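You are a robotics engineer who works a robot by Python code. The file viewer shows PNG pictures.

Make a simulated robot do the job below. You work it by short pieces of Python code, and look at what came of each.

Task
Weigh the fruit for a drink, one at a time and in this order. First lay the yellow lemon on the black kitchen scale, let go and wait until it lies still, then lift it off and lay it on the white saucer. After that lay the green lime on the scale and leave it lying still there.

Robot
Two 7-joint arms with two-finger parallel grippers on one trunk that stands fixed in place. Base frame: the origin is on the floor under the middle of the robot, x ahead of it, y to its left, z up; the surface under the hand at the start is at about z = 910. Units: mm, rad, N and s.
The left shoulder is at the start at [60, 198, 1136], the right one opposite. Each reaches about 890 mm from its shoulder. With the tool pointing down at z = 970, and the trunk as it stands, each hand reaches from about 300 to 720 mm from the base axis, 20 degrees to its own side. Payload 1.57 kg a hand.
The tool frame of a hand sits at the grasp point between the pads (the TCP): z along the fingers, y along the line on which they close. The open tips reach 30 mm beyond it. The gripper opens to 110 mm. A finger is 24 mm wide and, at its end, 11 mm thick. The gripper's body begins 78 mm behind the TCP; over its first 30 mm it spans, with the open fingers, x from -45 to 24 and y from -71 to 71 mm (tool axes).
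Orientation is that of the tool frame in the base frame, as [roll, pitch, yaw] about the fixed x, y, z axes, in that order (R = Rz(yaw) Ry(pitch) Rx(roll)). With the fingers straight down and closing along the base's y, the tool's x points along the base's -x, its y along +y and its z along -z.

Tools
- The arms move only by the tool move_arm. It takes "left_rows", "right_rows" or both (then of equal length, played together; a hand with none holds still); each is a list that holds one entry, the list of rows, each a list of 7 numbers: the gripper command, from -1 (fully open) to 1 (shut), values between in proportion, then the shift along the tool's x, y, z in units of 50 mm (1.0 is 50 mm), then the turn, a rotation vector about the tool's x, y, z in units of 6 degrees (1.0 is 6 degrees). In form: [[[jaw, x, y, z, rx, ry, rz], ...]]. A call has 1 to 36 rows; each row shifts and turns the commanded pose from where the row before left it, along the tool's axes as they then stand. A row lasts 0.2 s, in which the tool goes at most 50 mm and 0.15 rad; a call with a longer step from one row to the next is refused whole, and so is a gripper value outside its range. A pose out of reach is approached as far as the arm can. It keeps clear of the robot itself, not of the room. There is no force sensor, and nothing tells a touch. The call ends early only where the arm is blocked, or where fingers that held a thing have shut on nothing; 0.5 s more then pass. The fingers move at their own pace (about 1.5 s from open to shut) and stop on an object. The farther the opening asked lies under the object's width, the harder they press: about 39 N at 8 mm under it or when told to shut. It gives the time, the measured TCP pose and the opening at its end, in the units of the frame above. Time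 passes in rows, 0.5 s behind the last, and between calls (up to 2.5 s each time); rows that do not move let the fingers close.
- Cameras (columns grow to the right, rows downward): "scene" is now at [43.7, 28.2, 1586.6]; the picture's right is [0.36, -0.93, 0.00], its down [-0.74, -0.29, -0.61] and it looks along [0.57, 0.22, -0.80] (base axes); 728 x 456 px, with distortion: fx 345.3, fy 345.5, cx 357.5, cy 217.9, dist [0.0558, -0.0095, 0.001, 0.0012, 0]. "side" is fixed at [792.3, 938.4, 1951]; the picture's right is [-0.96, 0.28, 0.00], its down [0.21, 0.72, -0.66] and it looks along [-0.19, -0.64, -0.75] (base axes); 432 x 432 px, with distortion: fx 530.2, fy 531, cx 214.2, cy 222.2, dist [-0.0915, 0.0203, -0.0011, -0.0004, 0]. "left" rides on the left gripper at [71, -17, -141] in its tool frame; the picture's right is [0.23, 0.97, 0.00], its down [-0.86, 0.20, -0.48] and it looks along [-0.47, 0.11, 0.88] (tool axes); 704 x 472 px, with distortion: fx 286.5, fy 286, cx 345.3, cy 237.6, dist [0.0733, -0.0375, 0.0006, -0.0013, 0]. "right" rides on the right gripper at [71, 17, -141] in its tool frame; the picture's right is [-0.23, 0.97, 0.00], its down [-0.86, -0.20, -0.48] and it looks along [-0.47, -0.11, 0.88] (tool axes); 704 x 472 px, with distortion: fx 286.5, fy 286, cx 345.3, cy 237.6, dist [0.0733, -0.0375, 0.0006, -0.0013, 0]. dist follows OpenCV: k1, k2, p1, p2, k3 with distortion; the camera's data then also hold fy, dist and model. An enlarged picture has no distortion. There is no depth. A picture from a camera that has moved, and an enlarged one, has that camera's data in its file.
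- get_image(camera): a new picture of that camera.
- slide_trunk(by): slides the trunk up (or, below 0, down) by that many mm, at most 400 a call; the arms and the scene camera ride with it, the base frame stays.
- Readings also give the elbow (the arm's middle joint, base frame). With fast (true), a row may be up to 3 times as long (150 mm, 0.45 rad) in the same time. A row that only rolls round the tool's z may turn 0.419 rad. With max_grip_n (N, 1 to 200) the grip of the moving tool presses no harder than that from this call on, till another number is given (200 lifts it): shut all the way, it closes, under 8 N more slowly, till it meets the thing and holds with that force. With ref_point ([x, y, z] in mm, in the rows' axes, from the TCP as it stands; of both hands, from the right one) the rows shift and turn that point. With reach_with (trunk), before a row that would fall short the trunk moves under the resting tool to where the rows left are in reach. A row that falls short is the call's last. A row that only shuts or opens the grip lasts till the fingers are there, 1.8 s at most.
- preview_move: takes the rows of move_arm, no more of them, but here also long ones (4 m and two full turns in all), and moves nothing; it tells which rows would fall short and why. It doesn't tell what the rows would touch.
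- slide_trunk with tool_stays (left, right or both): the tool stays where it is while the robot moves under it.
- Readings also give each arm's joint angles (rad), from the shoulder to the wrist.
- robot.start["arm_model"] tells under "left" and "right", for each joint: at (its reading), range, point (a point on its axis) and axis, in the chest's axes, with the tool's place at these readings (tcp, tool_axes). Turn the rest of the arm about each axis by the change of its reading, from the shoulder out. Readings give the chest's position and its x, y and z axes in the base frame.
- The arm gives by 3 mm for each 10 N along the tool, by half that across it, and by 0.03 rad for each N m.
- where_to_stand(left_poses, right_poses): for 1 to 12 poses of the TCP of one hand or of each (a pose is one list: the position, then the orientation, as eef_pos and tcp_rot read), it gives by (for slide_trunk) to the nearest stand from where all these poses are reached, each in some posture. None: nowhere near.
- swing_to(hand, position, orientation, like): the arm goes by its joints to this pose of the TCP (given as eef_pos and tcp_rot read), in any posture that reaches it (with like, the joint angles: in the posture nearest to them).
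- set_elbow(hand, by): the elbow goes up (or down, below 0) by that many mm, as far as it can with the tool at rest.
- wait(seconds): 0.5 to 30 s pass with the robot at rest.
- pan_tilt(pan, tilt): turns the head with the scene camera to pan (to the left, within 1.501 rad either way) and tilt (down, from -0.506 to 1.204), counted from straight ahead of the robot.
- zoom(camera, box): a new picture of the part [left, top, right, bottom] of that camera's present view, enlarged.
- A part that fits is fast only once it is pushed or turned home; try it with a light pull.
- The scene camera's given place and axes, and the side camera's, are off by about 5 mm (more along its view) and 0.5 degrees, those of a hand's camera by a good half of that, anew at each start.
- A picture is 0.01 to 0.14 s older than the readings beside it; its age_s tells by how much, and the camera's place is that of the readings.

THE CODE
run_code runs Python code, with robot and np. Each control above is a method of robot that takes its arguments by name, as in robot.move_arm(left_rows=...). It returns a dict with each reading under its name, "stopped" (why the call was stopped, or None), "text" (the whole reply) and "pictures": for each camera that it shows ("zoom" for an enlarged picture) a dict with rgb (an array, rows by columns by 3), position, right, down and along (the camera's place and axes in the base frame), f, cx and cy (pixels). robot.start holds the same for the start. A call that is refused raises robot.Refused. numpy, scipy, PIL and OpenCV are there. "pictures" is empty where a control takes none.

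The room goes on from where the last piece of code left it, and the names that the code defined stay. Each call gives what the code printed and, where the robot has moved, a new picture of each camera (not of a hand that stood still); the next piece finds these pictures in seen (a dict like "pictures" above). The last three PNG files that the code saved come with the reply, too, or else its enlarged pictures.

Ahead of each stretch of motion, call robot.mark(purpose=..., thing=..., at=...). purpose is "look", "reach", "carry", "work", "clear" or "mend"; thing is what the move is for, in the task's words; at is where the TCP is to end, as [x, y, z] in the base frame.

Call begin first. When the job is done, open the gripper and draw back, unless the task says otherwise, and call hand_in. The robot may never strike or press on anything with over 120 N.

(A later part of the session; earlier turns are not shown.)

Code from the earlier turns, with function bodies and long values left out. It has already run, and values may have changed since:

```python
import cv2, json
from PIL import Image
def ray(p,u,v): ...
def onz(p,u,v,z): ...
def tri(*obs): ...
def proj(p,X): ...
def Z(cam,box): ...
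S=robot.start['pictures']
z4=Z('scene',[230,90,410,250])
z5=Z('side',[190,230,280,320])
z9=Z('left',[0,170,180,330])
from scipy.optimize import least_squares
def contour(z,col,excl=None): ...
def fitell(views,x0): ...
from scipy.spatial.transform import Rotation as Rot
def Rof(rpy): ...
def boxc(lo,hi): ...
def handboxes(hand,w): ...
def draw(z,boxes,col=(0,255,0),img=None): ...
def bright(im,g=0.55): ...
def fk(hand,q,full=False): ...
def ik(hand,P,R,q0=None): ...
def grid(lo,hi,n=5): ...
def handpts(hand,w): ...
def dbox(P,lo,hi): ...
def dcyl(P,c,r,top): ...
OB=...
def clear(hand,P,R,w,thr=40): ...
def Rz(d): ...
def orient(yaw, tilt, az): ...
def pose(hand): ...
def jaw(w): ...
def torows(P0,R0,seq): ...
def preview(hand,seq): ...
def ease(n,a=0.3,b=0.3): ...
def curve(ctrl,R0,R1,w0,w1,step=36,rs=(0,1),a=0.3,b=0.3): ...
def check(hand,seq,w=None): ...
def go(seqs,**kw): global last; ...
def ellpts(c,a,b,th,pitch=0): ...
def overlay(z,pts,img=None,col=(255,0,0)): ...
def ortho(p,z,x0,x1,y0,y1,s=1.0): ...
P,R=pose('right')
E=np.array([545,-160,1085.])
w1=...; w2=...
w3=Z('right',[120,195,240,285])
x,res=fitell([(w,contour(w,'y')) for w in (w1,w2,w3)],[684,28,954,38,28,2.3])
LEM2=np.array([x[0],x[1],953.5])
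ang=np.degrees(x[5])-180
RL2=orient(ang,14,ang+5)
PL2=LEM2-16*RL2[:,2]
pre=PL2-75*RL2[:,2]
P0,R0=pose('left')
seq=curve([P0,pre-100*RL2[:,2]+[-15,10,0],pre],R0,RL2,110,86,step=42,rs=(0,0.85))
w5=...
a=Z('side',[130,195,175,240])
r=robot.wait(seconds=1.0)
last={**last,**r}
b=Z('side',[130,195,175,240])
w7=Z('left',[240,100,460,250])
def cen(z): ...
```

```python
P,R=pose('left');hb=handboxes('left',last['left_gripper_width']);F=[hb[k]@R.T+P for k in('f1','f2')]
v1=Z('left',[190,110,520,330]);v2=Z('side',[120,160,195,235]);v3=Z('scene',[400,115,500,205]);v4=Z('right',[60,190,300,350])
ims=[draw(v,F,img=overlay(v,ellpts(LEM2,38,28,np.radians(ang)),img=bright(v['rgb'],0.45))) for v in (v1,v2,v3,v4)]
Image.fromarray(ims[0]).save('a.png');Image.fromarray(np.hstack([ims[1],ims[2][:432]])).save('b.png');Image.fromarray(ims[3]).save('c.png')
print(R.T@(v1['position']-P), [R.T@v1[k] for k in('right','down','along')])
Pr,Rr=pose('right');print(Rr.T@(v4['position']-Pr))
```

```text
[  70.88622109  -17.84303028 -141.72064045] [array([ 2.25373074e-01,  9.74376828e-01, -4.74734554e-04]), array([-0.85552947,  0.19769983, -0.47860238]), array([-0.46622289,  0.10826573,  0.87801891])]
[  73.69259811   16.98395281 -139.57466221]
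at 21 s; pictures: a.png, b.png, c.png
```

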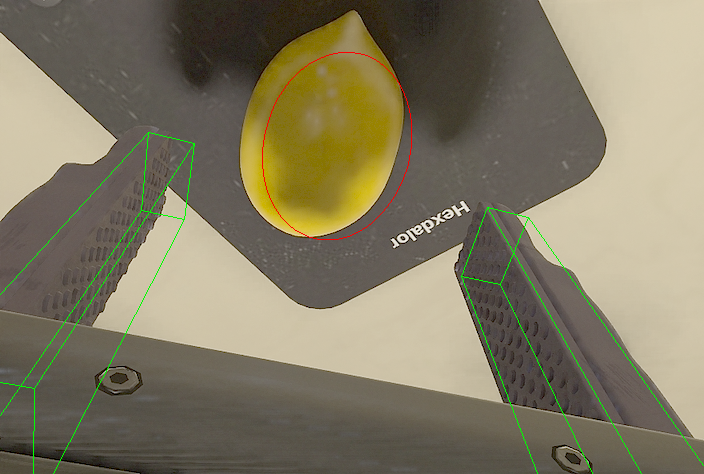

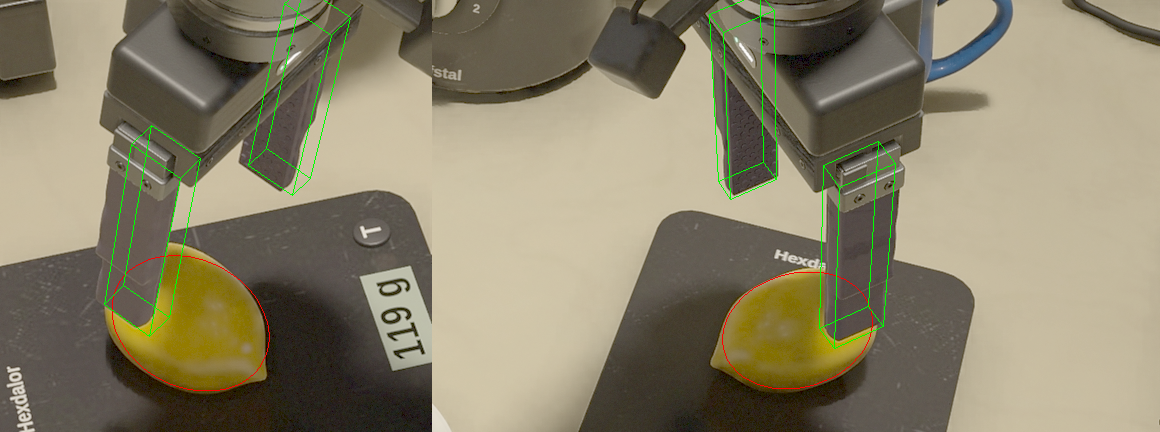

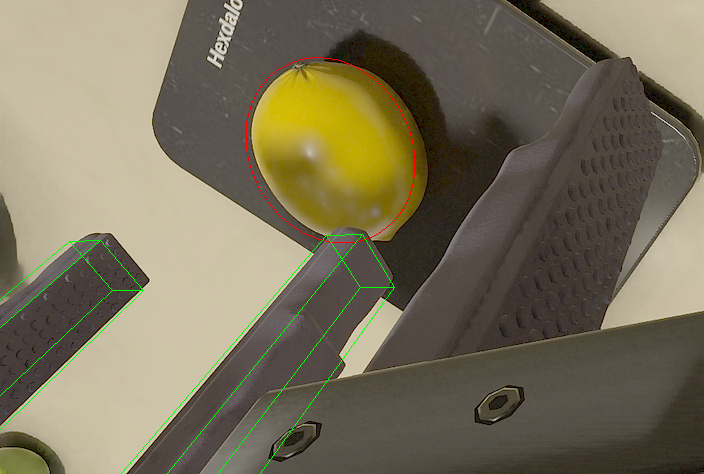

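```python
Lnow=robot.get_image(camera='left')['pictures']['left']
def corr(p,x):
    A=np.array([p['right'],p['down'],p['along']]).T;A2=A@Rot.from_rotvec(x[3:]).as_matrix()
    return {**p,'position':p['position']+A@x[:3],'right':A2[:,0],'down':A2[:,1],'along':A2[:,2]}
P,R=pose('left')
obs=[(Lnow,[588,-26.5,929],(207,100)),(Lnow,[763,29,927],(391,215)),(Lnow,[575,-2,927],(214,63)),(Lnow,[601,-2,927],(243,92)),(Lnow,[601.6,58.2,927],(301,34)),
 (z9,[588,-26.5,929],(324,126)),(z9,[575,-2,927],(378,113)),(S['left'],[535.5,225.7,912],(272,213)),
 (v1,P+R@[12,-43.6,30],(160,130)),(v1,P+R@[12,43.6,30],(476,201))]
def f(x):
    e=[(proj(corr(p,x),X)[0]-uv)/p['f']*np.dot(np.array(X)-p['position'],p['along']) for p,X,uv in obs]
    return np.r_[np.concatenate(e),x[:3]/6,x[3:]/0.01]
s=least_squares(f,np.zeros(6));XL=s.x;print(XL.round(3),s.fun.round(1))
c=onz(corr(w7,XL),323,226,954);print(c)
LEM2=np.array([*(0.5*(c[:2]+[684,27])),954]);print(LEM2)
assert np.linalg.norm(LEM2[:2]-[684,27])<4
PL2=LEM2-15.5*RL2[:,2]
seq=curve([P,PL2],R,RL2,86,82,step=20,a=0.2,b=0.5)
if check('left',seq):
    robot.mark(purpose='reach',thing='yellow lemon',at=PL2.round().tolist())
    r=go({'left':seq+[(PL2,RL2,82),(PL2,RL2,0)]},max_grip_n=14)
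```

```text
[ 8.2850e+00  1.1830e+00  1.2141e+01 -5.0000e-03 -1.3000e-02 -0.0000e+00] [-0.1  0.7  1.3  1.1 -1.2 -1.4 -0.1  2.   1.2  1.3  0.7  0.6  0.1 -0.6
 -2.6 -1.1  0.5 -1.   0.4 -1.5  1.4  0.2  2.  -0.5 -1.3 -0. ]
[682.75246352  28.15454852 954.        ]
[683.37623176  27.57727426 954.        ]
6 rows {'f-scale': 8, 'f-top': 28}
every row is in reach
t: 24.5
left_eef_pos: [679.4, 31.6, 970.4]
left_tcp_rot: [3.119, 0.247, 2.261]
left_gripper_width: 55.2
left_joint angles: [0.066, 1.066, 0.623, 1.051, -0.845, 1.126, -0.293]
left_elbow: [342.8, 238.1, 1252.4]
right_eef_pos: [545.5, -160.4, 1082.2]
right_tcp_rot: [-2.997, -0.134, -0.761]
right_gripper_width: 82.2
right_joint angles: [-0.279, 0.314, -0.073, 1.721, -0.407, 1.012, -2.014]
right_elbow: [186.0, -263.9, 1412.7]
left joints allow a turn about the tool's z of: [2.793, -3.84]
trunk travel left (down, up): [-584.0, 6.0]
chest position: [3.9, -1.0, 1135.7]
chest axes: [[1.0, 0.0, -0.0023], [0.0, 1.0, 0.0002], [0.0023, -0.0002, 1.0]]
head pan, tilt: [0.367, 0.92] 
stopped None
left err [-1.3  1.4  1.4] 0.0072
at 24 s; pictures: scene, left, side
```

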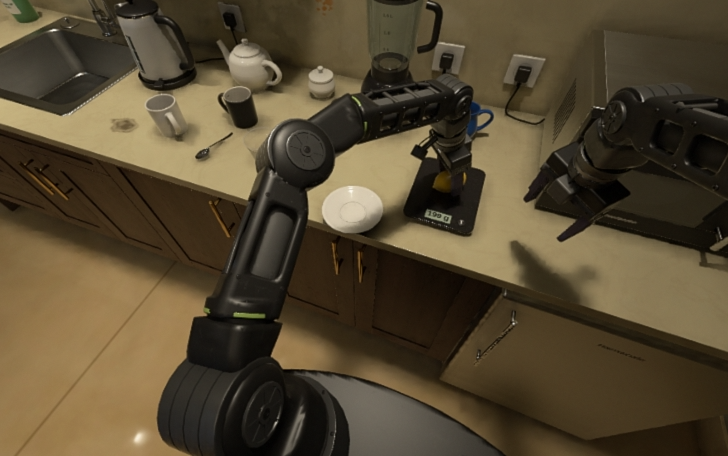

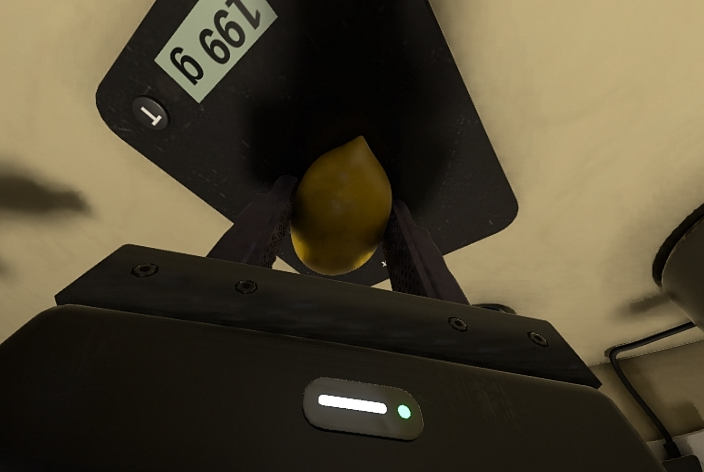

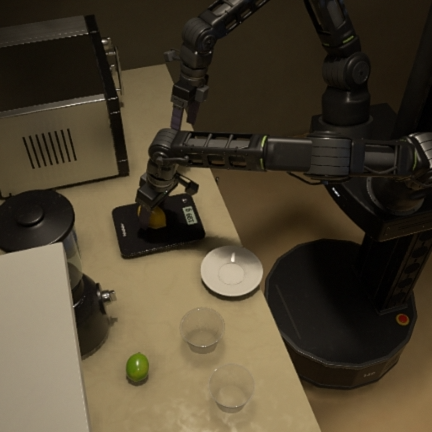

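```python
print(tri((z4,457,344),(z5,199,207),(S['right'],667,87),(corr(S['left'],XL),272,213)))
Pg,Rg=pose('left');off2=Rg.T@(LEM2-Pg);off2[1]=0;print(off2)
RS=Rz(48)@Rg
PS=np.array([537.5,227,0.])-RS@off2;PS[2]=Pg[2]-14.5
seq=curve([Pg,Pg+[0,0,70],PS+[0,0,90],PS],Rg,RS,0,0,step=30,rs=(0.1,0.88),a=0.25,b=0.4)
if check('left',seq,55):
    robot.mark(purpose='carry',thing='yellow lemon',at=PS.round().tolist())
    r=go({'left':seq})
    u1=Z('side',[190,225,280,315]);u2=Z('scene',[305,165,400,245]);u3=Z('left',[180,40,520,290])
```

```text
(array([536.6, 227.7, 913. ]), [1.6, 2.4, 0.8, 1.1])
[-1.45291801  0.         17.28666199]
15 rows {'f-top': 15, 'f-scale': 13}
every row is in reach
t: 27.7
left_eef_pos: [534.3, 221.9, 957.4]
left_tcp_rot: [3.119, 0.252, 3.101]
left_gripper_width: 54.4
left_joint angles: [0.393, 0.419, 0.456, 1.97, -0.885, 0.717, 0.586]
left_elbow: [209.5, 331.5, 1372.6]
right_eef_pos: [544.7, -161.0, 1083.3]
right_tcp_rot: [-2.997, -0.134, -0.761]
right_gripper_width: 82.2
right_joint angles: [-0.279, 0.318, -0.073, 1.719, -0.407, 1.012, -2.016]
right_elbow: [188.1, -262.9, 1413.6]
left joints allow a turn about the tool's z of: [3.84, -4.014]
trunk travel left (down, up): [-584.0, 6.0]
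chest position: [2.3, 0.9, 1134.9]
chest axes: [[1.0, 0.0, -0.001], [0.0, 1.0, 0.0001], [0.001, -0.0001, 1.0]]
head pan, tilt: [0.367, 0.92] 
stopped None
left err [ 2.4 -5.   1.5] 0.0055
at 28 s; pictures: scene, left, side, 085_zoom.png, 086_zoom.png, 087_zoom.png
```

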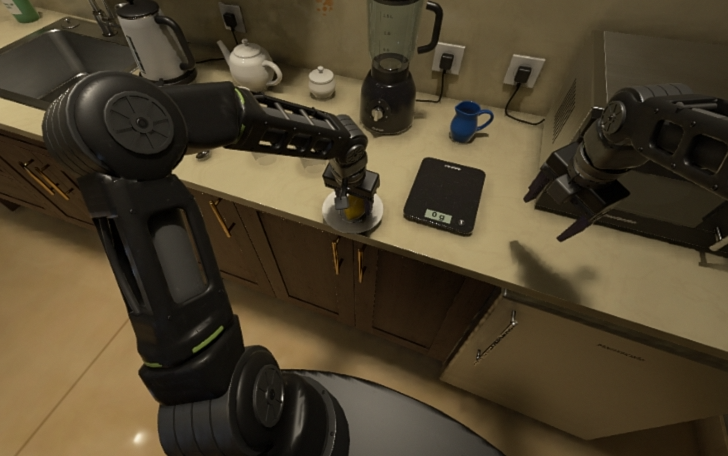

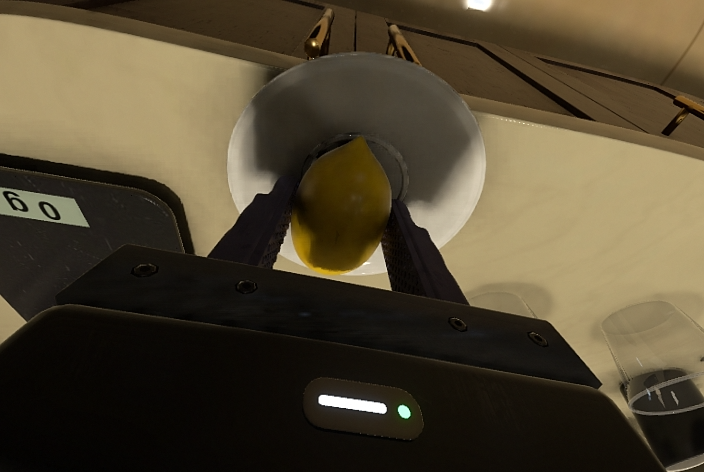

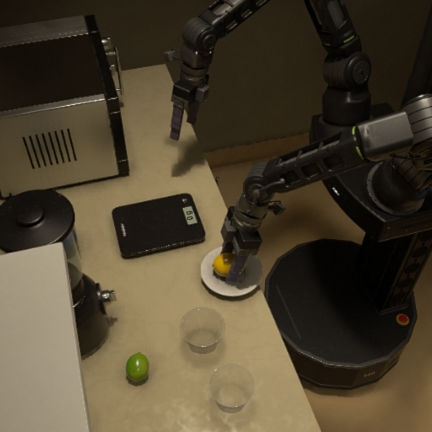

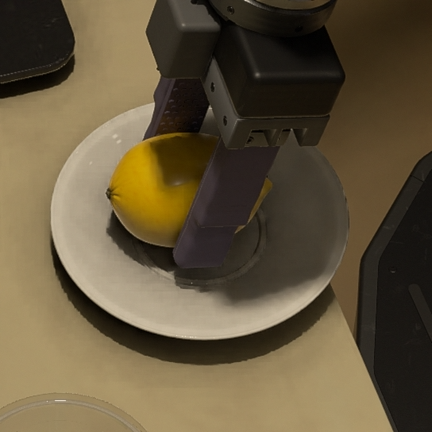

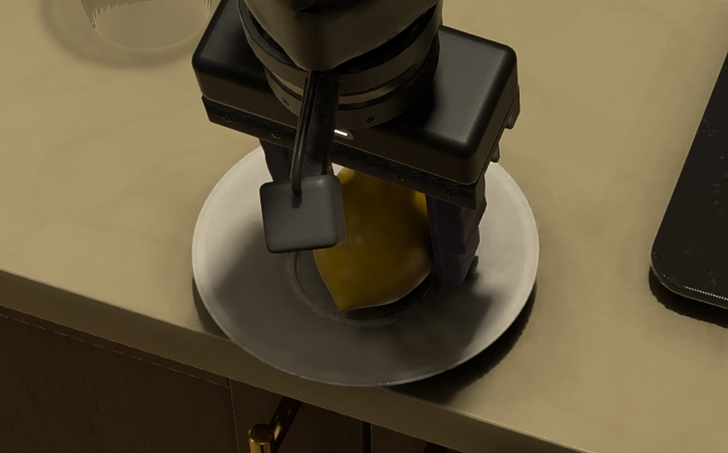

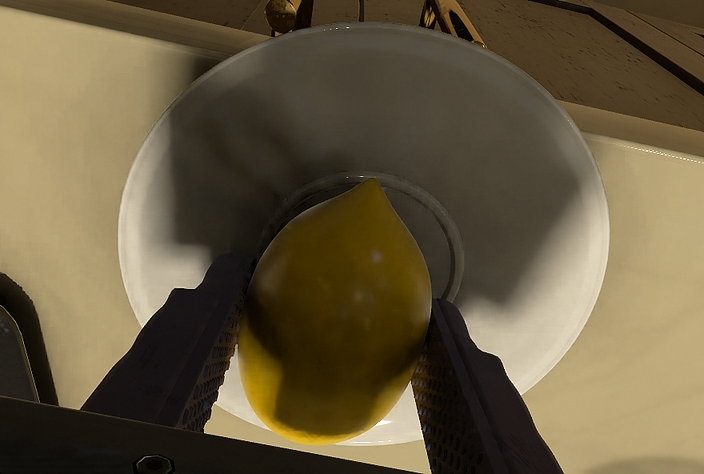

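```python
P,R=pose('left');P2=P+[-1,4,-3]
robot.mark(purpose='carry',thing='yellow lemon',at=P2.round().tolist())
r=go({'left':[(P+[-1,3.5,-1],R,0),(P2,R,0)]})
P,R=pose('left')
robot.mark(purpose='clear',thing='yellow lemon',at=P.round().tolist())
r=go({'left':[(P,R,80)]})
u4=Z('side',[190,225,280,315]);u5=Z('left',[180,40,520,290])
```

```text
t: 28.5
left_eef_pos: [533.9, 225.7, 954.8]
left_tcp_rot: [3.118, 0.253, 3.098]
left_gripper_width: 54.6
left_joint angles: [0.405, 0.417, 0.454, 1.974, -0.883, 0.707, 0.572]
left_elbow: [206.7, 333.2, 1372.5]
right_eef_pos: [545.5, -160.7, 1082.6]
right_tcp_rot: [-2.997, -0.134, -0.761]
right_gripper_width: 82.2
right_joint angles: [-0.279, 0.318, -0.073, 1.717, -0.405, 1.012, -2.016]
right_elbow: [188.1, -262.9, 1413.6]
left joints allow a turn about the tool's z of: [3.84, -4.014]
trunk travel left (down, up): [-584.0, 6.0]
chest position: [2.7, 0.7, 1134.7]
chest axes: [[1.0, -0.0001, -0.0014], [0.0001, 1.0, 0.0002], [0.0014, -0.0002, 1.0]]
head pan, tilt: [0.367, 0.92] 
stopped None
left err [ 0.6 -0.2  0.4] 0.0031
t: 29.5
left_eef_pos: [530.8, 227.6, 953.4]
left_tcp_rot: [3.123, 0.248, 3.098]
left_gripper_width: 78.6
left_joint angles: [0.412, 0.421, 0.454, 1.974, -0.876, 0.709, 0.56]
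left_elbow: [209.7, 334.1, 1370.9]
right_eef_pos: [545.1, -160.5, 1083.0]
right_tcp_rot: [-2.997, -0.134, -0.761]
right_gripper_width: 82.2
right_joint angles: [-0.278, 0.318, -0.073, 1.719, -0.405, 1.012, -2.016]
right_elbow: [188.1, -262.9, 1413.6]
left joints allow a turn about the tool's z of: [3.84, -4.014]
trunk travel left (down, up): [-584.0, 6.0]
chest position: [2.5, 1.2, 1134.6]
chest axes: [[1.0, 0.0002, -0.0013], [-0.0002, 1.0, -0.0001], [0.0013, 0.0001, 1.0]]
head pan, tilt: [0.367, 0.92] 
stopped None
left err [-3.1  1.9 -1.4] 0.0071
at 30 s; pictures: scene, left, side, 091_zoom.png, 092_zoom.png
```

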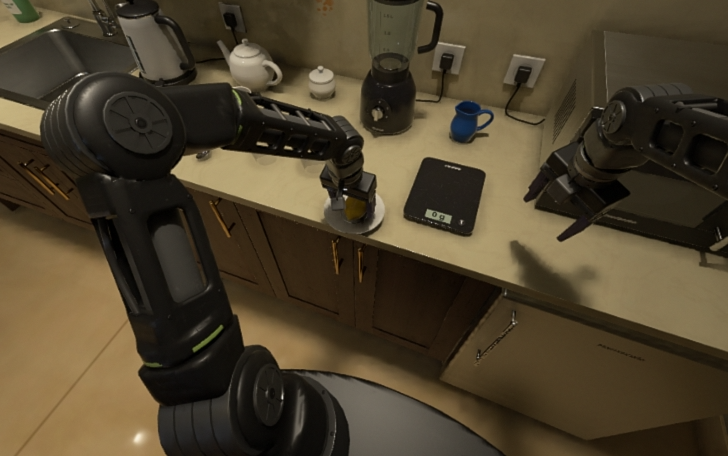

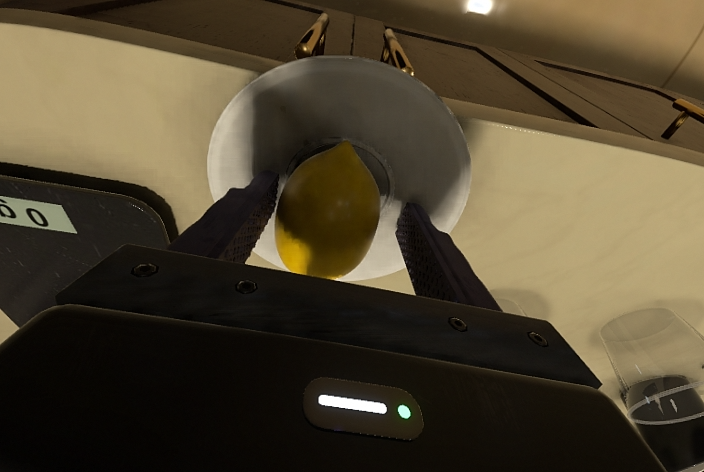

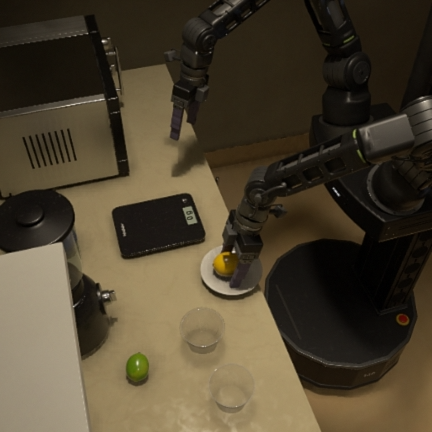

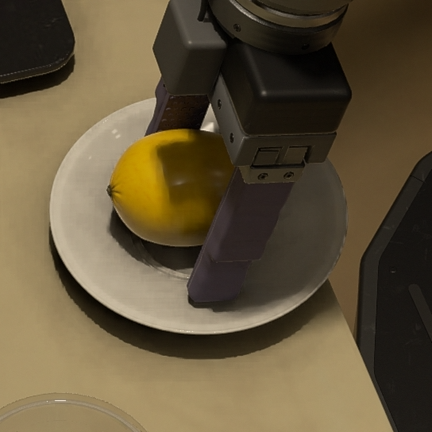

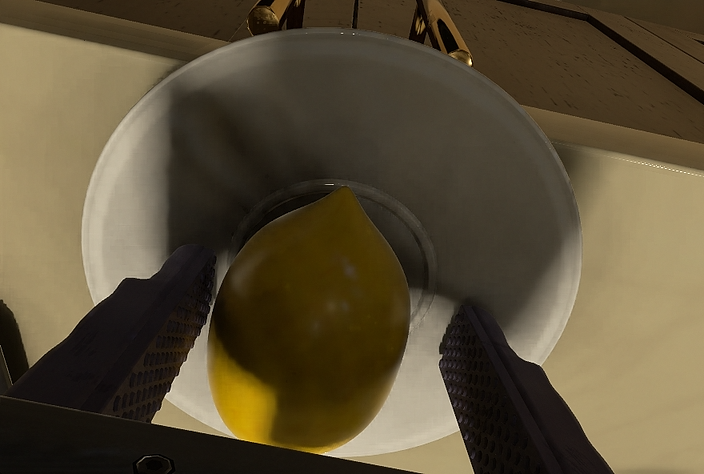

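```python
LIME=np.array([802.5,414.2,931])
RM=orient(19,32,19);PM=LIME-17*RM[:,2];pre=PM-70*RM[:,2]+[0,0,10]
P,R=pose('left');up=P-62*R[:,2]+[8,0,0]
s1=curve([P,up],R,R,80,80,step=26,a=0.6,b=0)
s2=curve([up,up+[-5,0,100],pre+[-75,-35,110],pre],R,RM,80,86,step=38,rs=(0.05,0.85),a=0,b=0.35)
if check('left',s1+s2):
    robot.mark(purpose='reach',thing='green lime',at=PM.round().tolist())
    r=go({'left':s1+s2})
    t1=Z('side',[190,225,280,315]);t2=Z('side',[100,290,240,430]);t3=Z('left',[200,70,490,280])
    P,R=pose('left');hb=handboxes('left',last['left_gripper_width']);F=[hb[k]@R.T+P for k in('f1','f2')]
    t3c=corr(t3,XL)
    Image.fromarray(np.hstack([t1['rgb'],draw(t2,F,img=bright(t2['rgb']))])).save('a.png')
    Image.fromarray(draw(t3c,F,img=overlay(t3c,ellpts(LIME,29.8,23.6,1.3)))).save('b.png')
```

```text
16 rows {'f-top': 17}
every row is in reach
t: 33.1
left_eef_pos: [758.4, 401.5, 1014.6]
left_tcp_rot: [3.135, 0.558, -2.811]
left_gripper_width: 85.7
left_joint angles: [0.384, 0.866, 0.365, 0.967, -0.89, 0.82, 0.457]
left_elbow: [304.3, 336.7, 1270.4]
right_eef_pos: [545.1, -160.5, 1084.4]
right_tcp_rot: [-2.997, -0.134, -0.761]
right_gripper_width: 82.2
right_joint angles: [-0.279, 0.314, -0.073, 1.723, -0.407, 1.012, -2.014]
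right_elbow: [185.4, -264.7, 1411.3]
left joints allow a turn about the tool's z of: [3.491, -3.142]
trunk travel left (down, up): [-584.0, 6.0]
chest position: [1.9, -0.1, 1136.4]
chest axes: [[1.0, 0.0, -0.0022], [0.0, 1.0, -0.0005], [0.0022, 0.0005, 1.0]]
head pan, tilt: [0.367, 0.92] 
stopped None
left err [-0.5  2.3 -0.2] 0.0061
at 33 s; pictures: scene, left, side, a.png, b.png
```

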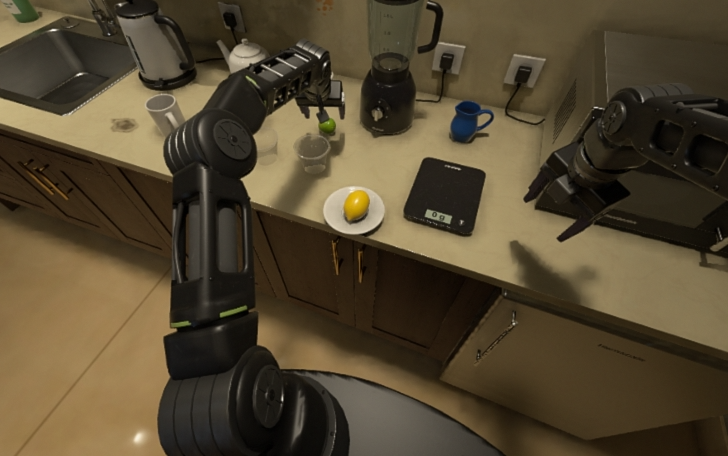

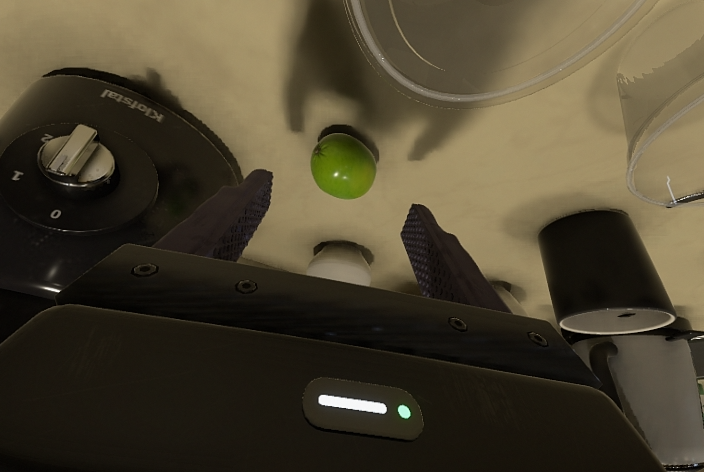

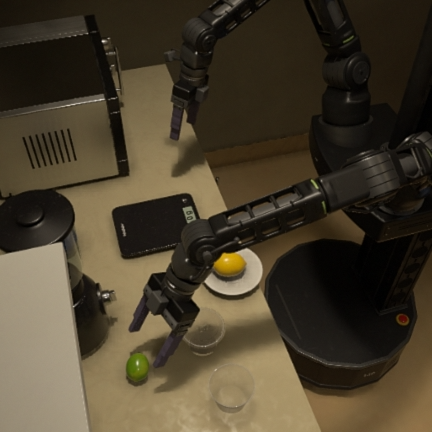

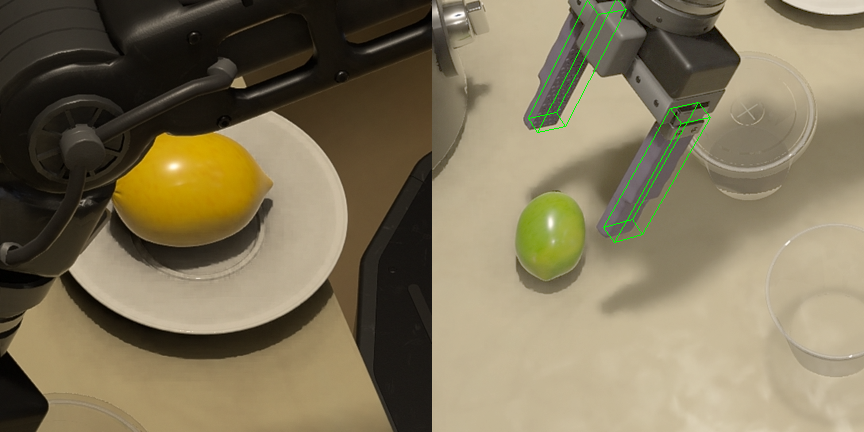

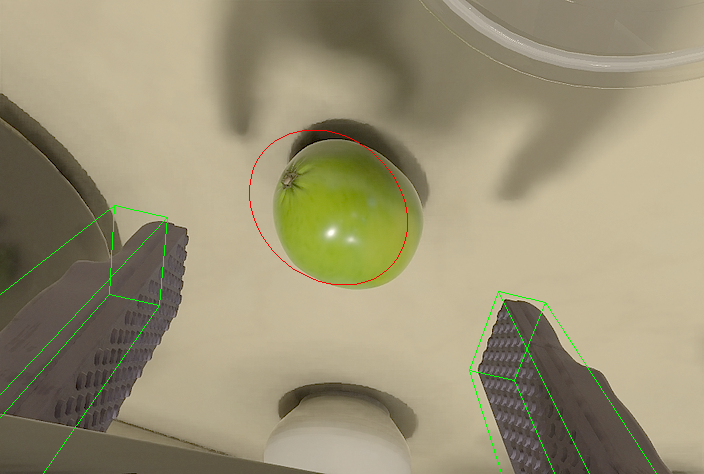

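```python
P,R=pose('left')
print(R.T@(t3['position']-P), [(R.T@t3[k]).round(3) for k in('right','down','along')])
def fixcam(p):
    P,R=pose('left')
    q={**p,'position':P+R@[70.886,-17.843,-141.72],'right':R@[0.2254,0.9744,-0.0005],'down':R@[-0.8555,0.1977,-0.4786],'along':R@[-0.4662,0.1083,0.8780]}
    return corr(q,XL)
t3f=fixcam(t3);print('lime',onz(t3f,349,214,931),onz(t3,349,214,931))
hl=fixcam(seen['left'])
rim=[(347,10),(375,65),(420,99),(470,108),(530,95),(600,52),(650,8)]
for z in (975,982,990,997):
    Q=np.array([onz(hl,*uv,z)[:2] for uv in rim]);s=least_squares(lambda x:np.linalg.norm(Q-x[:2],axis=1)-x[2],[654,388,48]);print(z,s.x.round(1))
Image.fromarray(draw(t3f,F,img=overlay(t3f,ellpts(LIME,29.8,23.6,1.3)))).save('b.png')
```

```text
[  70.18580702  -16.23799826 -139.99046362] [array([ 0.229,  0.973, -0.001]), array([-0.854,  0.201, -0.48 ]), array([-0.467,  0.111,  0.877])]
lime [799.84436271 418.04218957 931.        ] [796.85388951 412.06987645 931.        ]
975 [655.  397.2  48.5]
982 [654.2 394.5  45.6]
990 [653.4 391.4  42.2]
997 [652.6 388.6  39.3]
at 33 s; pictures: b.png
```

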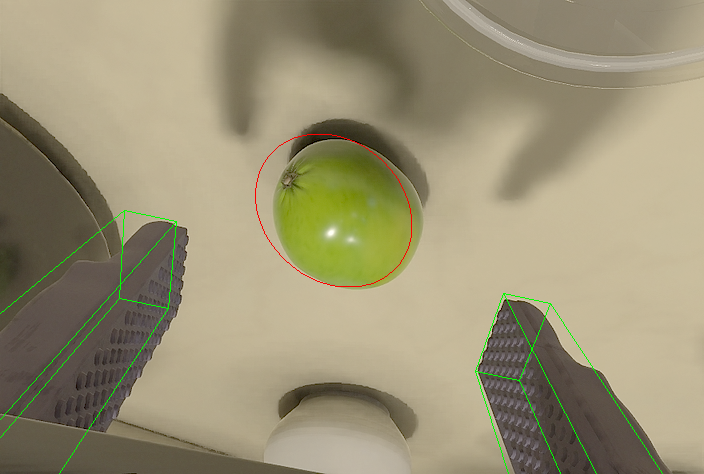

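```python
LIME=np.array([800.3,417,931]);PM=LIME-17*RM[:,2]
P,R=pose('left')
seq=curve([P,PM],R,RM,86,82,step=20,a=0.2,b=0.5)
if check('left',seq):
    robot.mark(purpose='reach',thing='green lime',at=PM.round().tolist())
    r=go({'left':seq+[(PM,RM,82),(PM,RM,0)]},max_grip_n=12)
    t4=Z('side',[100,290,240,430]);t5=Z('left',[200,90,490,300])
```

```text
6 rows {'f-top': 6, 'body-g1': 33, 'cam-g1': 24}
every row is in reach
t: 37.6
left_eef_pos: [792.9, 415.6, 943.3]
left_tcp_rot: [3.14, 0.553, -2.808]
left_gripper_width: 50.2
left_joint angles: [0.368, 1.147, 0.363, 0.62, -0.86, 0.833, 0.323]
left_elbow: [341.1, 318.8, 1194.6]
right_eef_pos: [545.2, -160.5, 1084.3]
right_tcp_rot: [-2.997, -0.134, -0.761]
right_gripper_width: 82.2
right_joint angles: [-0.279, 0.314, -0.073, 1.723, -0.407, 1.012, -2.014]
right_elbow: [185.4, -264.7, 1411.3]
left joints allow a turn about the tool's z of: [3.316, -2.793]
trunk travel left (down, up): [-584.0, 6.0]
chest position: [2.0, -0.1, 1136.4]
chest axes: [[1.0, 0.0, -0.0023], [0.0, 1.0, -0.0005], [0.0023, 0.0005, 1.0]]
head pan, tilt: [0.367, 0.92] 
stopped None
left err [ 1.1  1.5 -2.1] 0.0063
at 38 s; pictures: scene, left, side, 102_zoom.png, 103_zoom.png
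```

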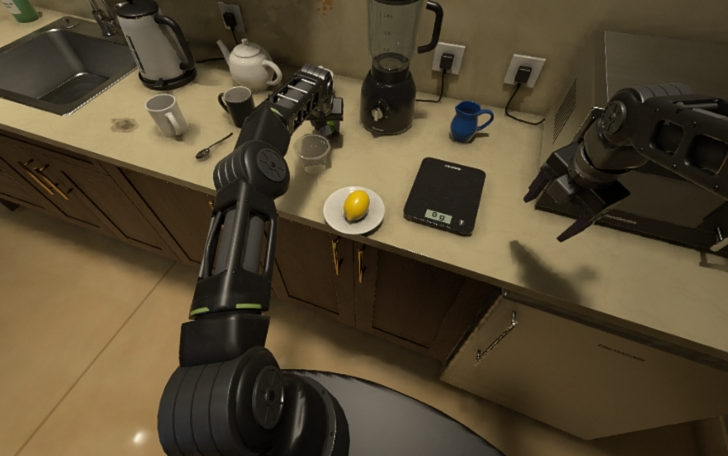

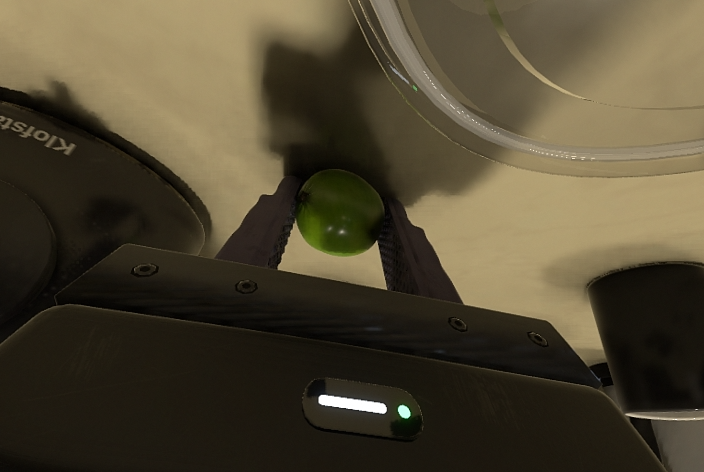

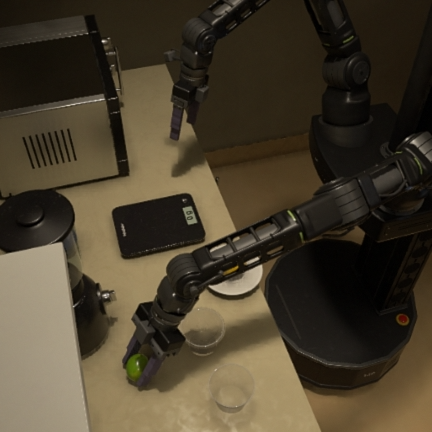

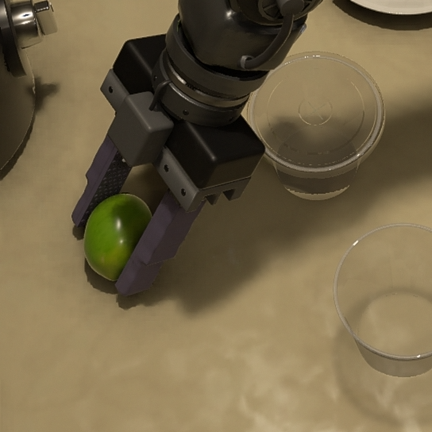

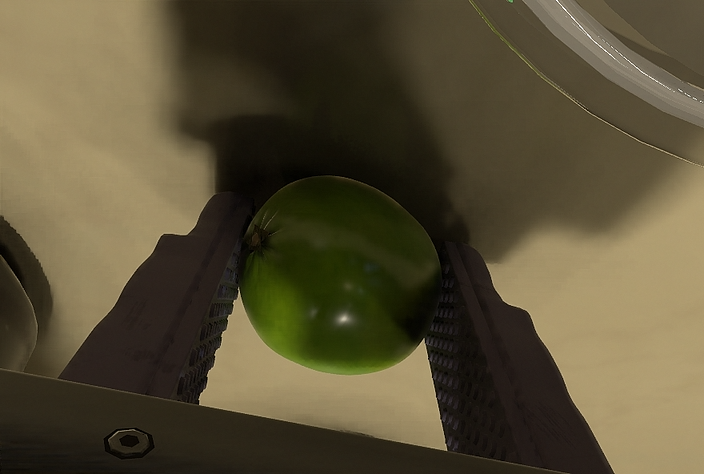

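```python
OB['lemon']=lambda P:dcyl(P,[538,224],76,970)
Pg,Rg=pose('left');off3=np.array([0,0,15.])
RS=Rz(-32)@Rg
PS=np.array([688,29,0.])-RS@off3;PS[2]=Pg[2]+19.5
seq=curve([Pg,Pg+[-35,-8,125],[700,290,1070],PS+[-5,10,105],PS],Rg,RS,0,0,step=34,rs=(0.15,0.88),a=0.25,b=0.38)
print(np.array([s[0] for s in seq]).round())
if check('left',seq,52):
    robot.mark(purpose='carry',thing='green lime',at=PS.round().tolist())
    r=go({'left':seq})
    t6=Z('side',[100,160,220,280]);t7=Z('scene',[390,140,510,245]);t8=Z('right',[110,190,250,300])
```

```text
[[ 792.  415.  946.]
 [ 790.  414.  955.]
 [ 785.  412.  969.]
 [ 777.  405.  987.]
 [ 767.  392. 1008.]
 [ 754.  369. 1027.]
 [ 742.  342. 1040.]
 [ 731.  312. 1048.]
 [ 721.  281. 1053.]
 [ 713.  249. 1054.]
 [ 705.  217. 1054.]
 [ 699.  185. 1051.]
 [ 693.  153. 1046.]
 [ 688.  121. 1039.]
 [ 685.   94. 1029.]
 [ 682.   71. 1018.]
 [ 680.   54. 1005.]
 [ 680.   42.  992.]
 [ 680.   35.  980.]
 [ 680.   32.  971.]
 [ 680.   31.  965.]
 [ 680.   31.  963.]]
22 rows {'f-top': 6, 'body-g1': 34, 'cam-g1': 26, 'f-scale': 3}
every row is in reach
t: 42.5
left_eef_pos: [678.9, 29.5, 961.7]
left_tcp_rot: [-3.141, 0.559, 2.913]
left_gripper_width: 50.1
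left_joint angles: [-0.014, 0.831, 0.379, 1.541, -1.192, 0.604, 0.836]
left_elbow: [308.7, 244.3, 1313.8]
right_eef_pos: [544.7, -160.4, 1082.7]
right_tcp_rot: [-2.997, -0.134, -0.761]
right_gripper_width: 82.2
right_joint angles: [-0.279, 0.314, -0.073, 1.721, -0.407, 1.012, -2.014]
right_elbow: [185.4, -264.7, 1411.3]
left joints allow a turn about the tool's z of: [3.84, -3.665]
trunk travel left (down, up): [-584.0, 6.0]
chest position: [2.8, -1.2, 1135.6]
chest axes: [[1.0, 0.0, -0.0021], [0.0, 1.0, 0.0002], [0.0021, -0.0002, 1.0]]
head pan, tilt: [0.367, 0.92] 
stopped None
left err [-1.4 -1.2 -1.1] 0.0079
at 43 s; pictures: scene, left, side, 107_zoom.png, 108_zoom.png, 109_zoom.png
```

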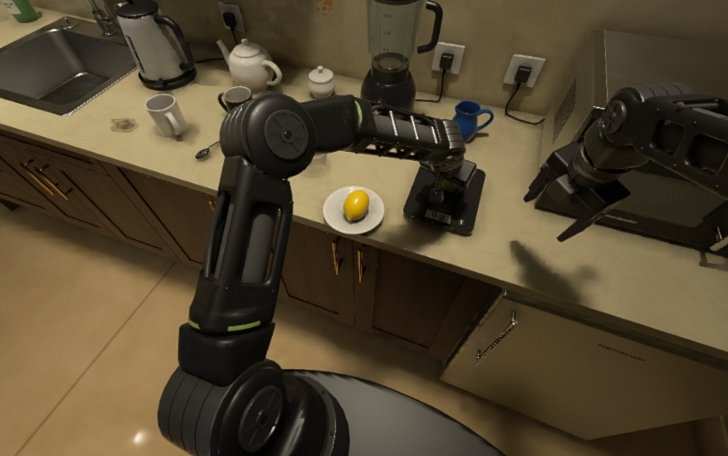

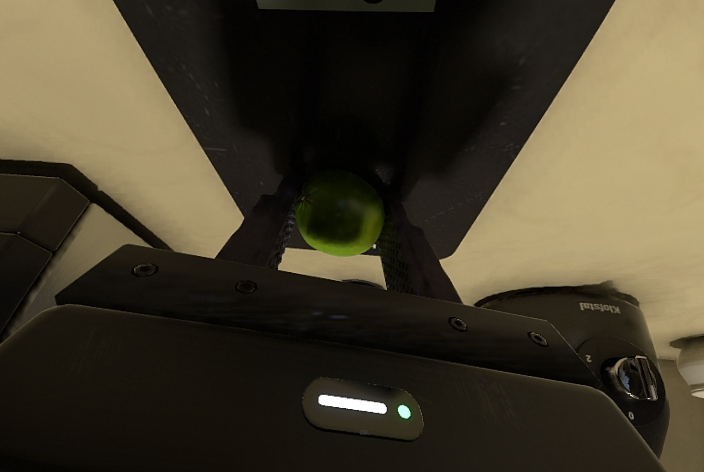

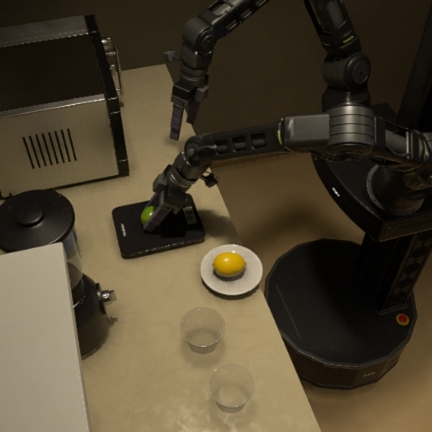

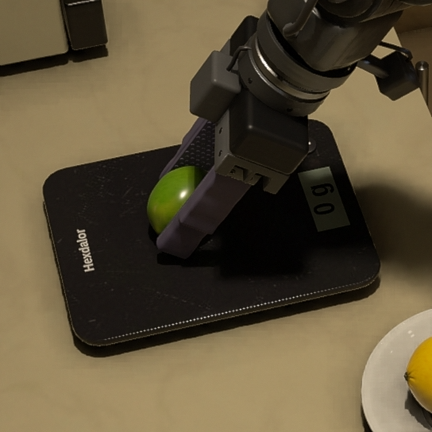

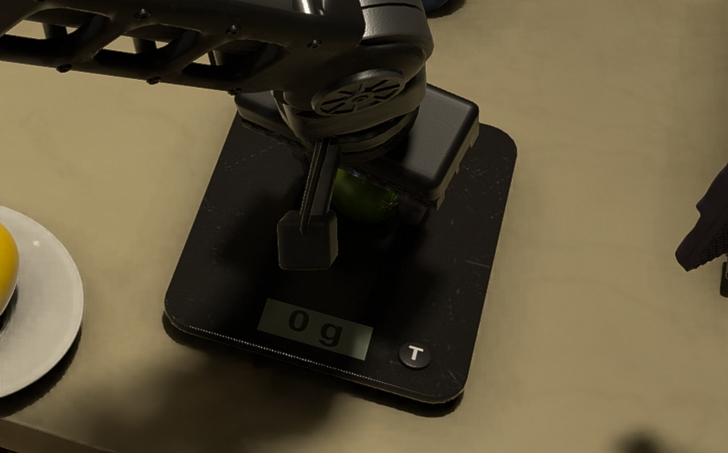

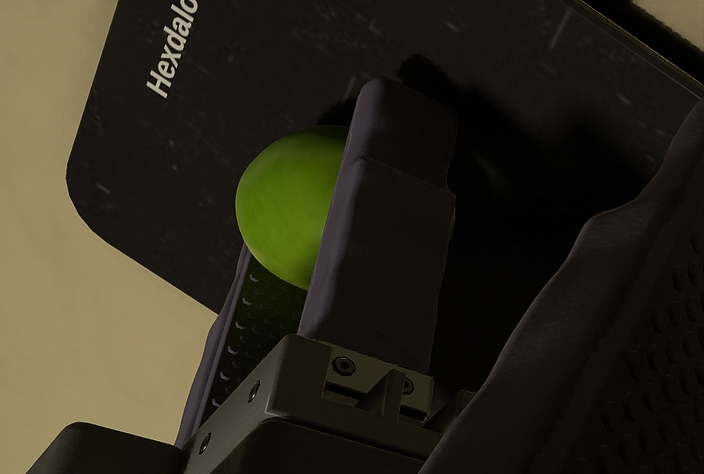

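```python
P,R=pose('left');P2=P+[0,0,-2.3]
robot.mark(purpose='carry',thing='green lime',at=P2.round().tolist())
r=go({'left':[(P2,R,0),(P2,R,0)]})
t9=Z('side',[100,160,220,280])
P,R=pose('left')
robot.mark(purpose='clear',thing='green lime',at=P.round().tolist())
r=go({'left':[(P,R,84)]})
t10=Z('side',[100,160,220,280])
```

```text
t: 43.0
left_eef_pos: [679.4, 29.6, 961.9]
left_tcp_rot: [-3.14, 0.56, 2.911]
left_gripper_width: 50.1
left_joint angles: [-0.012, 0.833, 0.375, 1.541, -1.196, 0.599, 0.84]
left_elbow: [308.7, 244.3, 1313.8]
right_eef_pos: [544.5, -160.4, 1082.9]
right_tcp_rot: [-2.997, -0.134, -0.761]
right_gripper_width: 82.2
right_joint angles: [-0.279, 0.314, -0.073, 1.721, -0.407, 1.012, -2.014]
right_elbow: [185.4, -264.7, 1411.3]
left joints allow a turn about the tool's z of: [3.84, -3.665]
trunk travel left (down, up): [-584.0, 6.0]
chest position: [2.6, -1.2, 1135.7]
chest axes: [[1.0, 0.0, -0.0019], [0.0, 1.0, 0.0002], [0.0019, -0.0002, 1.0]]
head pan, tilt: [0.367, 0.92] 
stopped None
left err [0.5 0.1 2.5] 0.0029
t: 44.2
left_eef_pos: [678.2, 30.3, 960.3]
left_tcp_rot: [-3.139, 0.559, 2.913]
left_gripper_width: 84.2
left_joint angles: [-0.012, 0.833, 0.374, 1.545, -1.197, 0.595, 0.843]
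left_elbow: [308.4, 246.6, 1310.4]
right_eef_pos: [544.8, -160.3, 1082.7]
right_tcp_rot: [-2.997, -0.134, -0.761]
right_gripper_width: 82.2
right_joint angles: [-0.279, 0.314, -0.073, 1.721, -0.407, 1.012, -2.014]
right_elbow: [185.4, -264.7, 1411.3]
left joints allow a turn about the tool's z of: [3.84, -3.665]
trunk travel left (down, up): [-584.0, 6.0]
chest position: [2.8, -1.1, 1135.6]
chest axes: [[1.0, 0.0, -0.0021], [0.0, 1.0, 0.0002], [0.0021, -0.0002, 1.0]]
head pan, tilt: [0.367, 0.92] 
stopped None
left err [-1.2  0.7 -1.6] 0.002
at 44 s; pictures: scene, left, side, 112_zoom.png, 114_zoom.png
```

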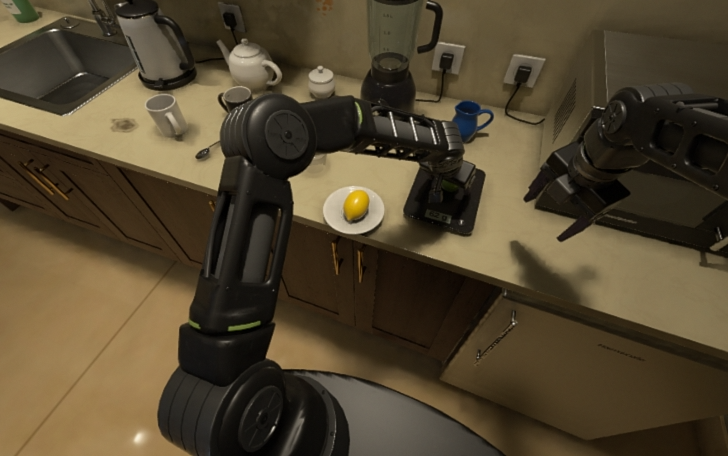

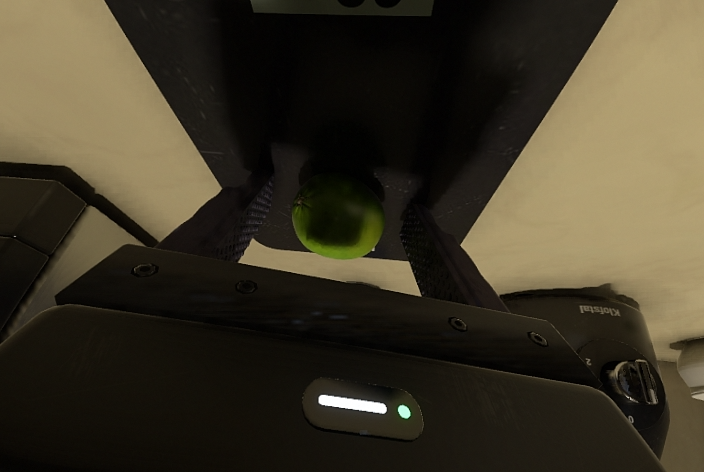

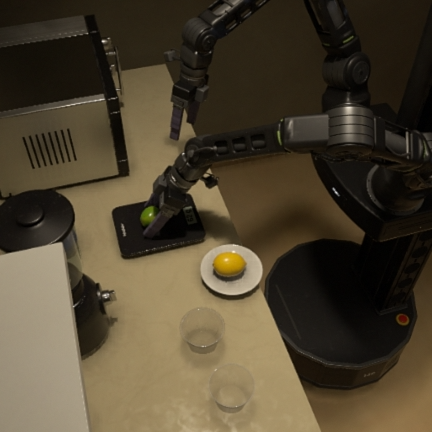

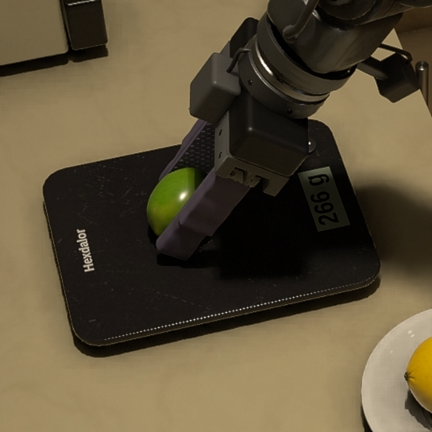

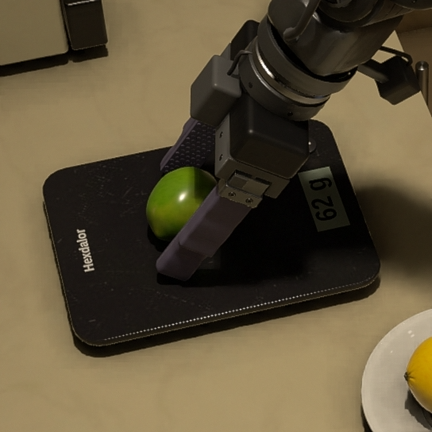

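```python
P,R=pose('left');E=np.array([565,130,1125.])
seq=curve([P,P-80*R[:,2]+[0,0,20],P-120*R[:,2]+[0,0,20],E],R,R,84,110,step=36,rs=(0.3,0.9))
if check('left',seq):
    robot.mark(purpose='clear',thing='green lime',at=E.tolist())
    r=go({'left':seq})
    a=Z('right',[110,190,250,300]);r=robot.wait(seconds=2.0);b=Z('right',[110,190,250,300])
    print(contour(a,'g').mean(0),contour(b,'g').mean(0))
    e1=Z('scene',[290,120,510,250]);e2=Z('side',[70,180,322,432])
    Image.fromarray(np.hstack([a['rgb'],b['rgb']])).save('a.png');Image.fromarray(e1['rgb']).save('b.png');Image.fromarray(e2['rgb']).save('c.png')
```

```text
10 rows {'f-top': 25, 'f-scale': 5}
every row is in reach
t: 46.6
left_eef_pos: [564.8, 126.9, 1123.1]
left_tcp_rot: [3.133, 0.557, 2.909]
left_gripper_width: 109.9
left_joint angles: [0.283, 0.178, 0.613, 1.927, -0.714, 0.702, 0.442]
left_elbow: [146.7, 303.8, 1415.1]
right_eef_pos: [544.8, -160.1, 1082.7]
right_tcp_rot: [-2.997, -0.134, -0.761]
right_gripper_width: 82.2
right_joint angles: [-0.278, 0.318, -0.073, 1.717, -0.405, 1.012, -2.016]
right_elbow: [185.7, -260.3, 1408.2]
left joints allow a turn about the tool's z of: [3.665, -2.618]
trunk travel left (down, up): [-584.0, 6.0]
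chest position: [2.6, 0.7, 1135.3]
chest axes: [[1.0, 0.0, -0.0015], [0.0, 1.0, -0.0001], [0.0015, 0.0001, 1.0]]
head pan, tilt: [0.367, 0.92] 
stopped None
left err [-0.2 -3.1 -1.9] 0.0099
[349.87692308 214.03076923] [349.56923077 214.61538462]
at 49 s; pictures: scene, left, side, a.png, b.png, c.png
```

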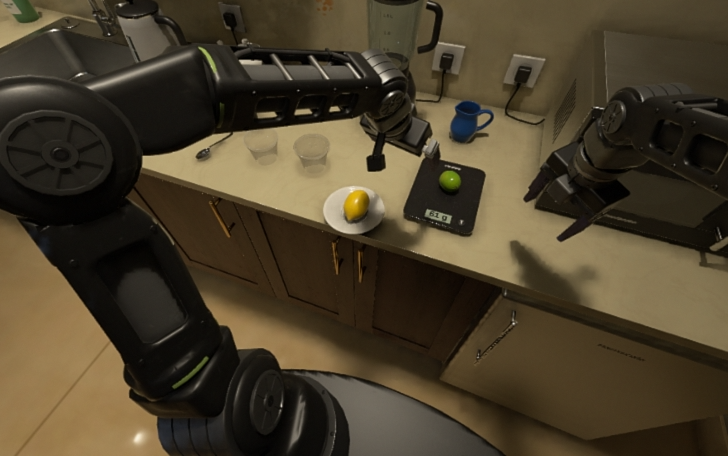

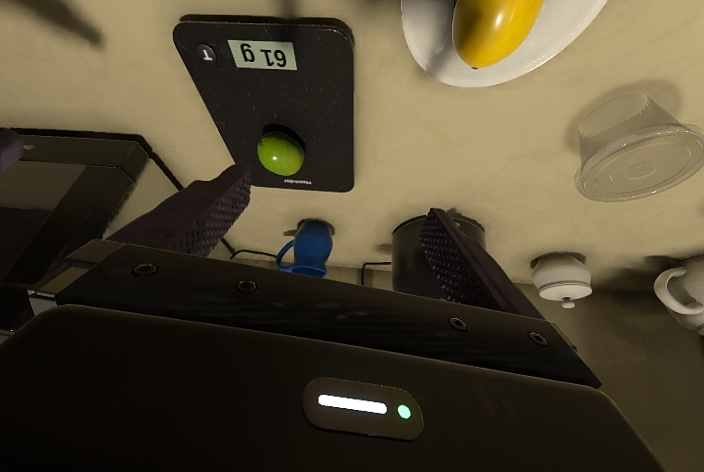

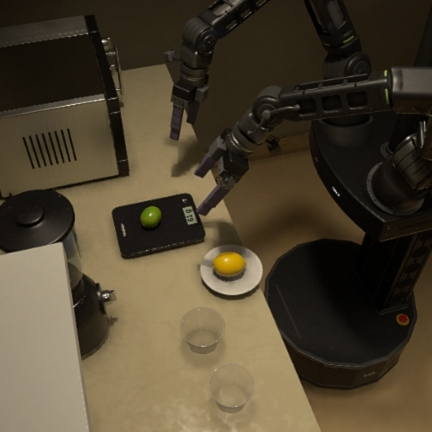

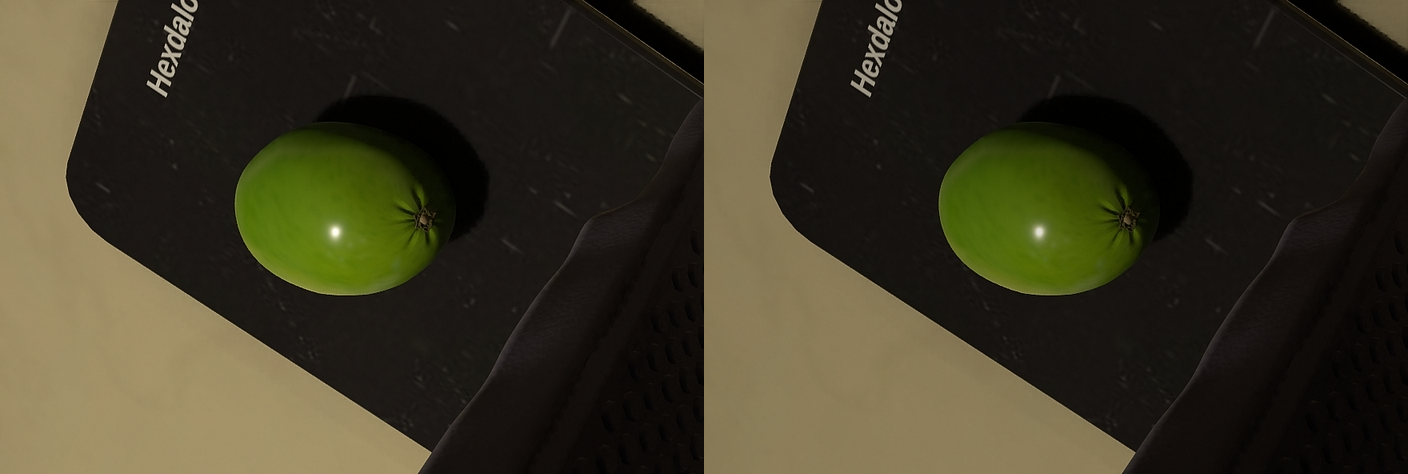

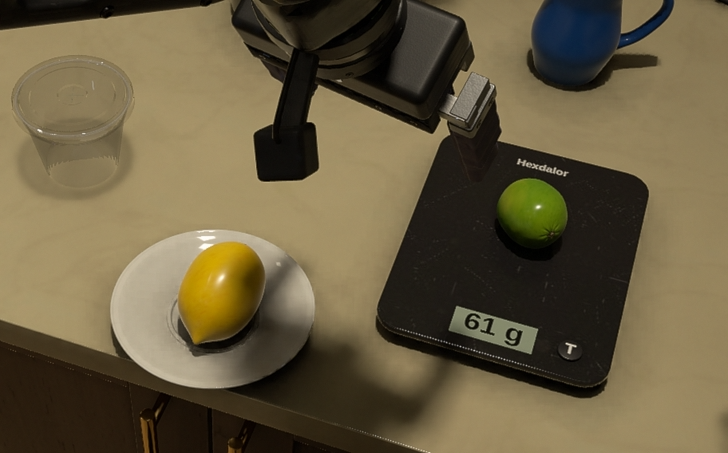

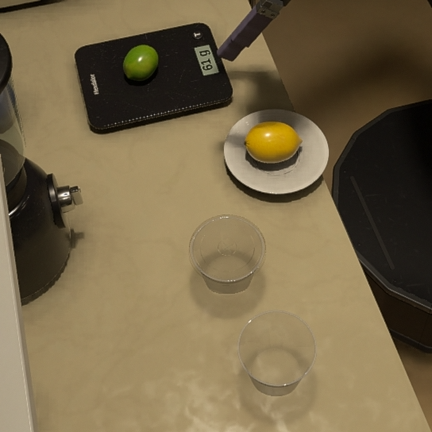

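Request:
hand_in()

```text
Handed in.
```

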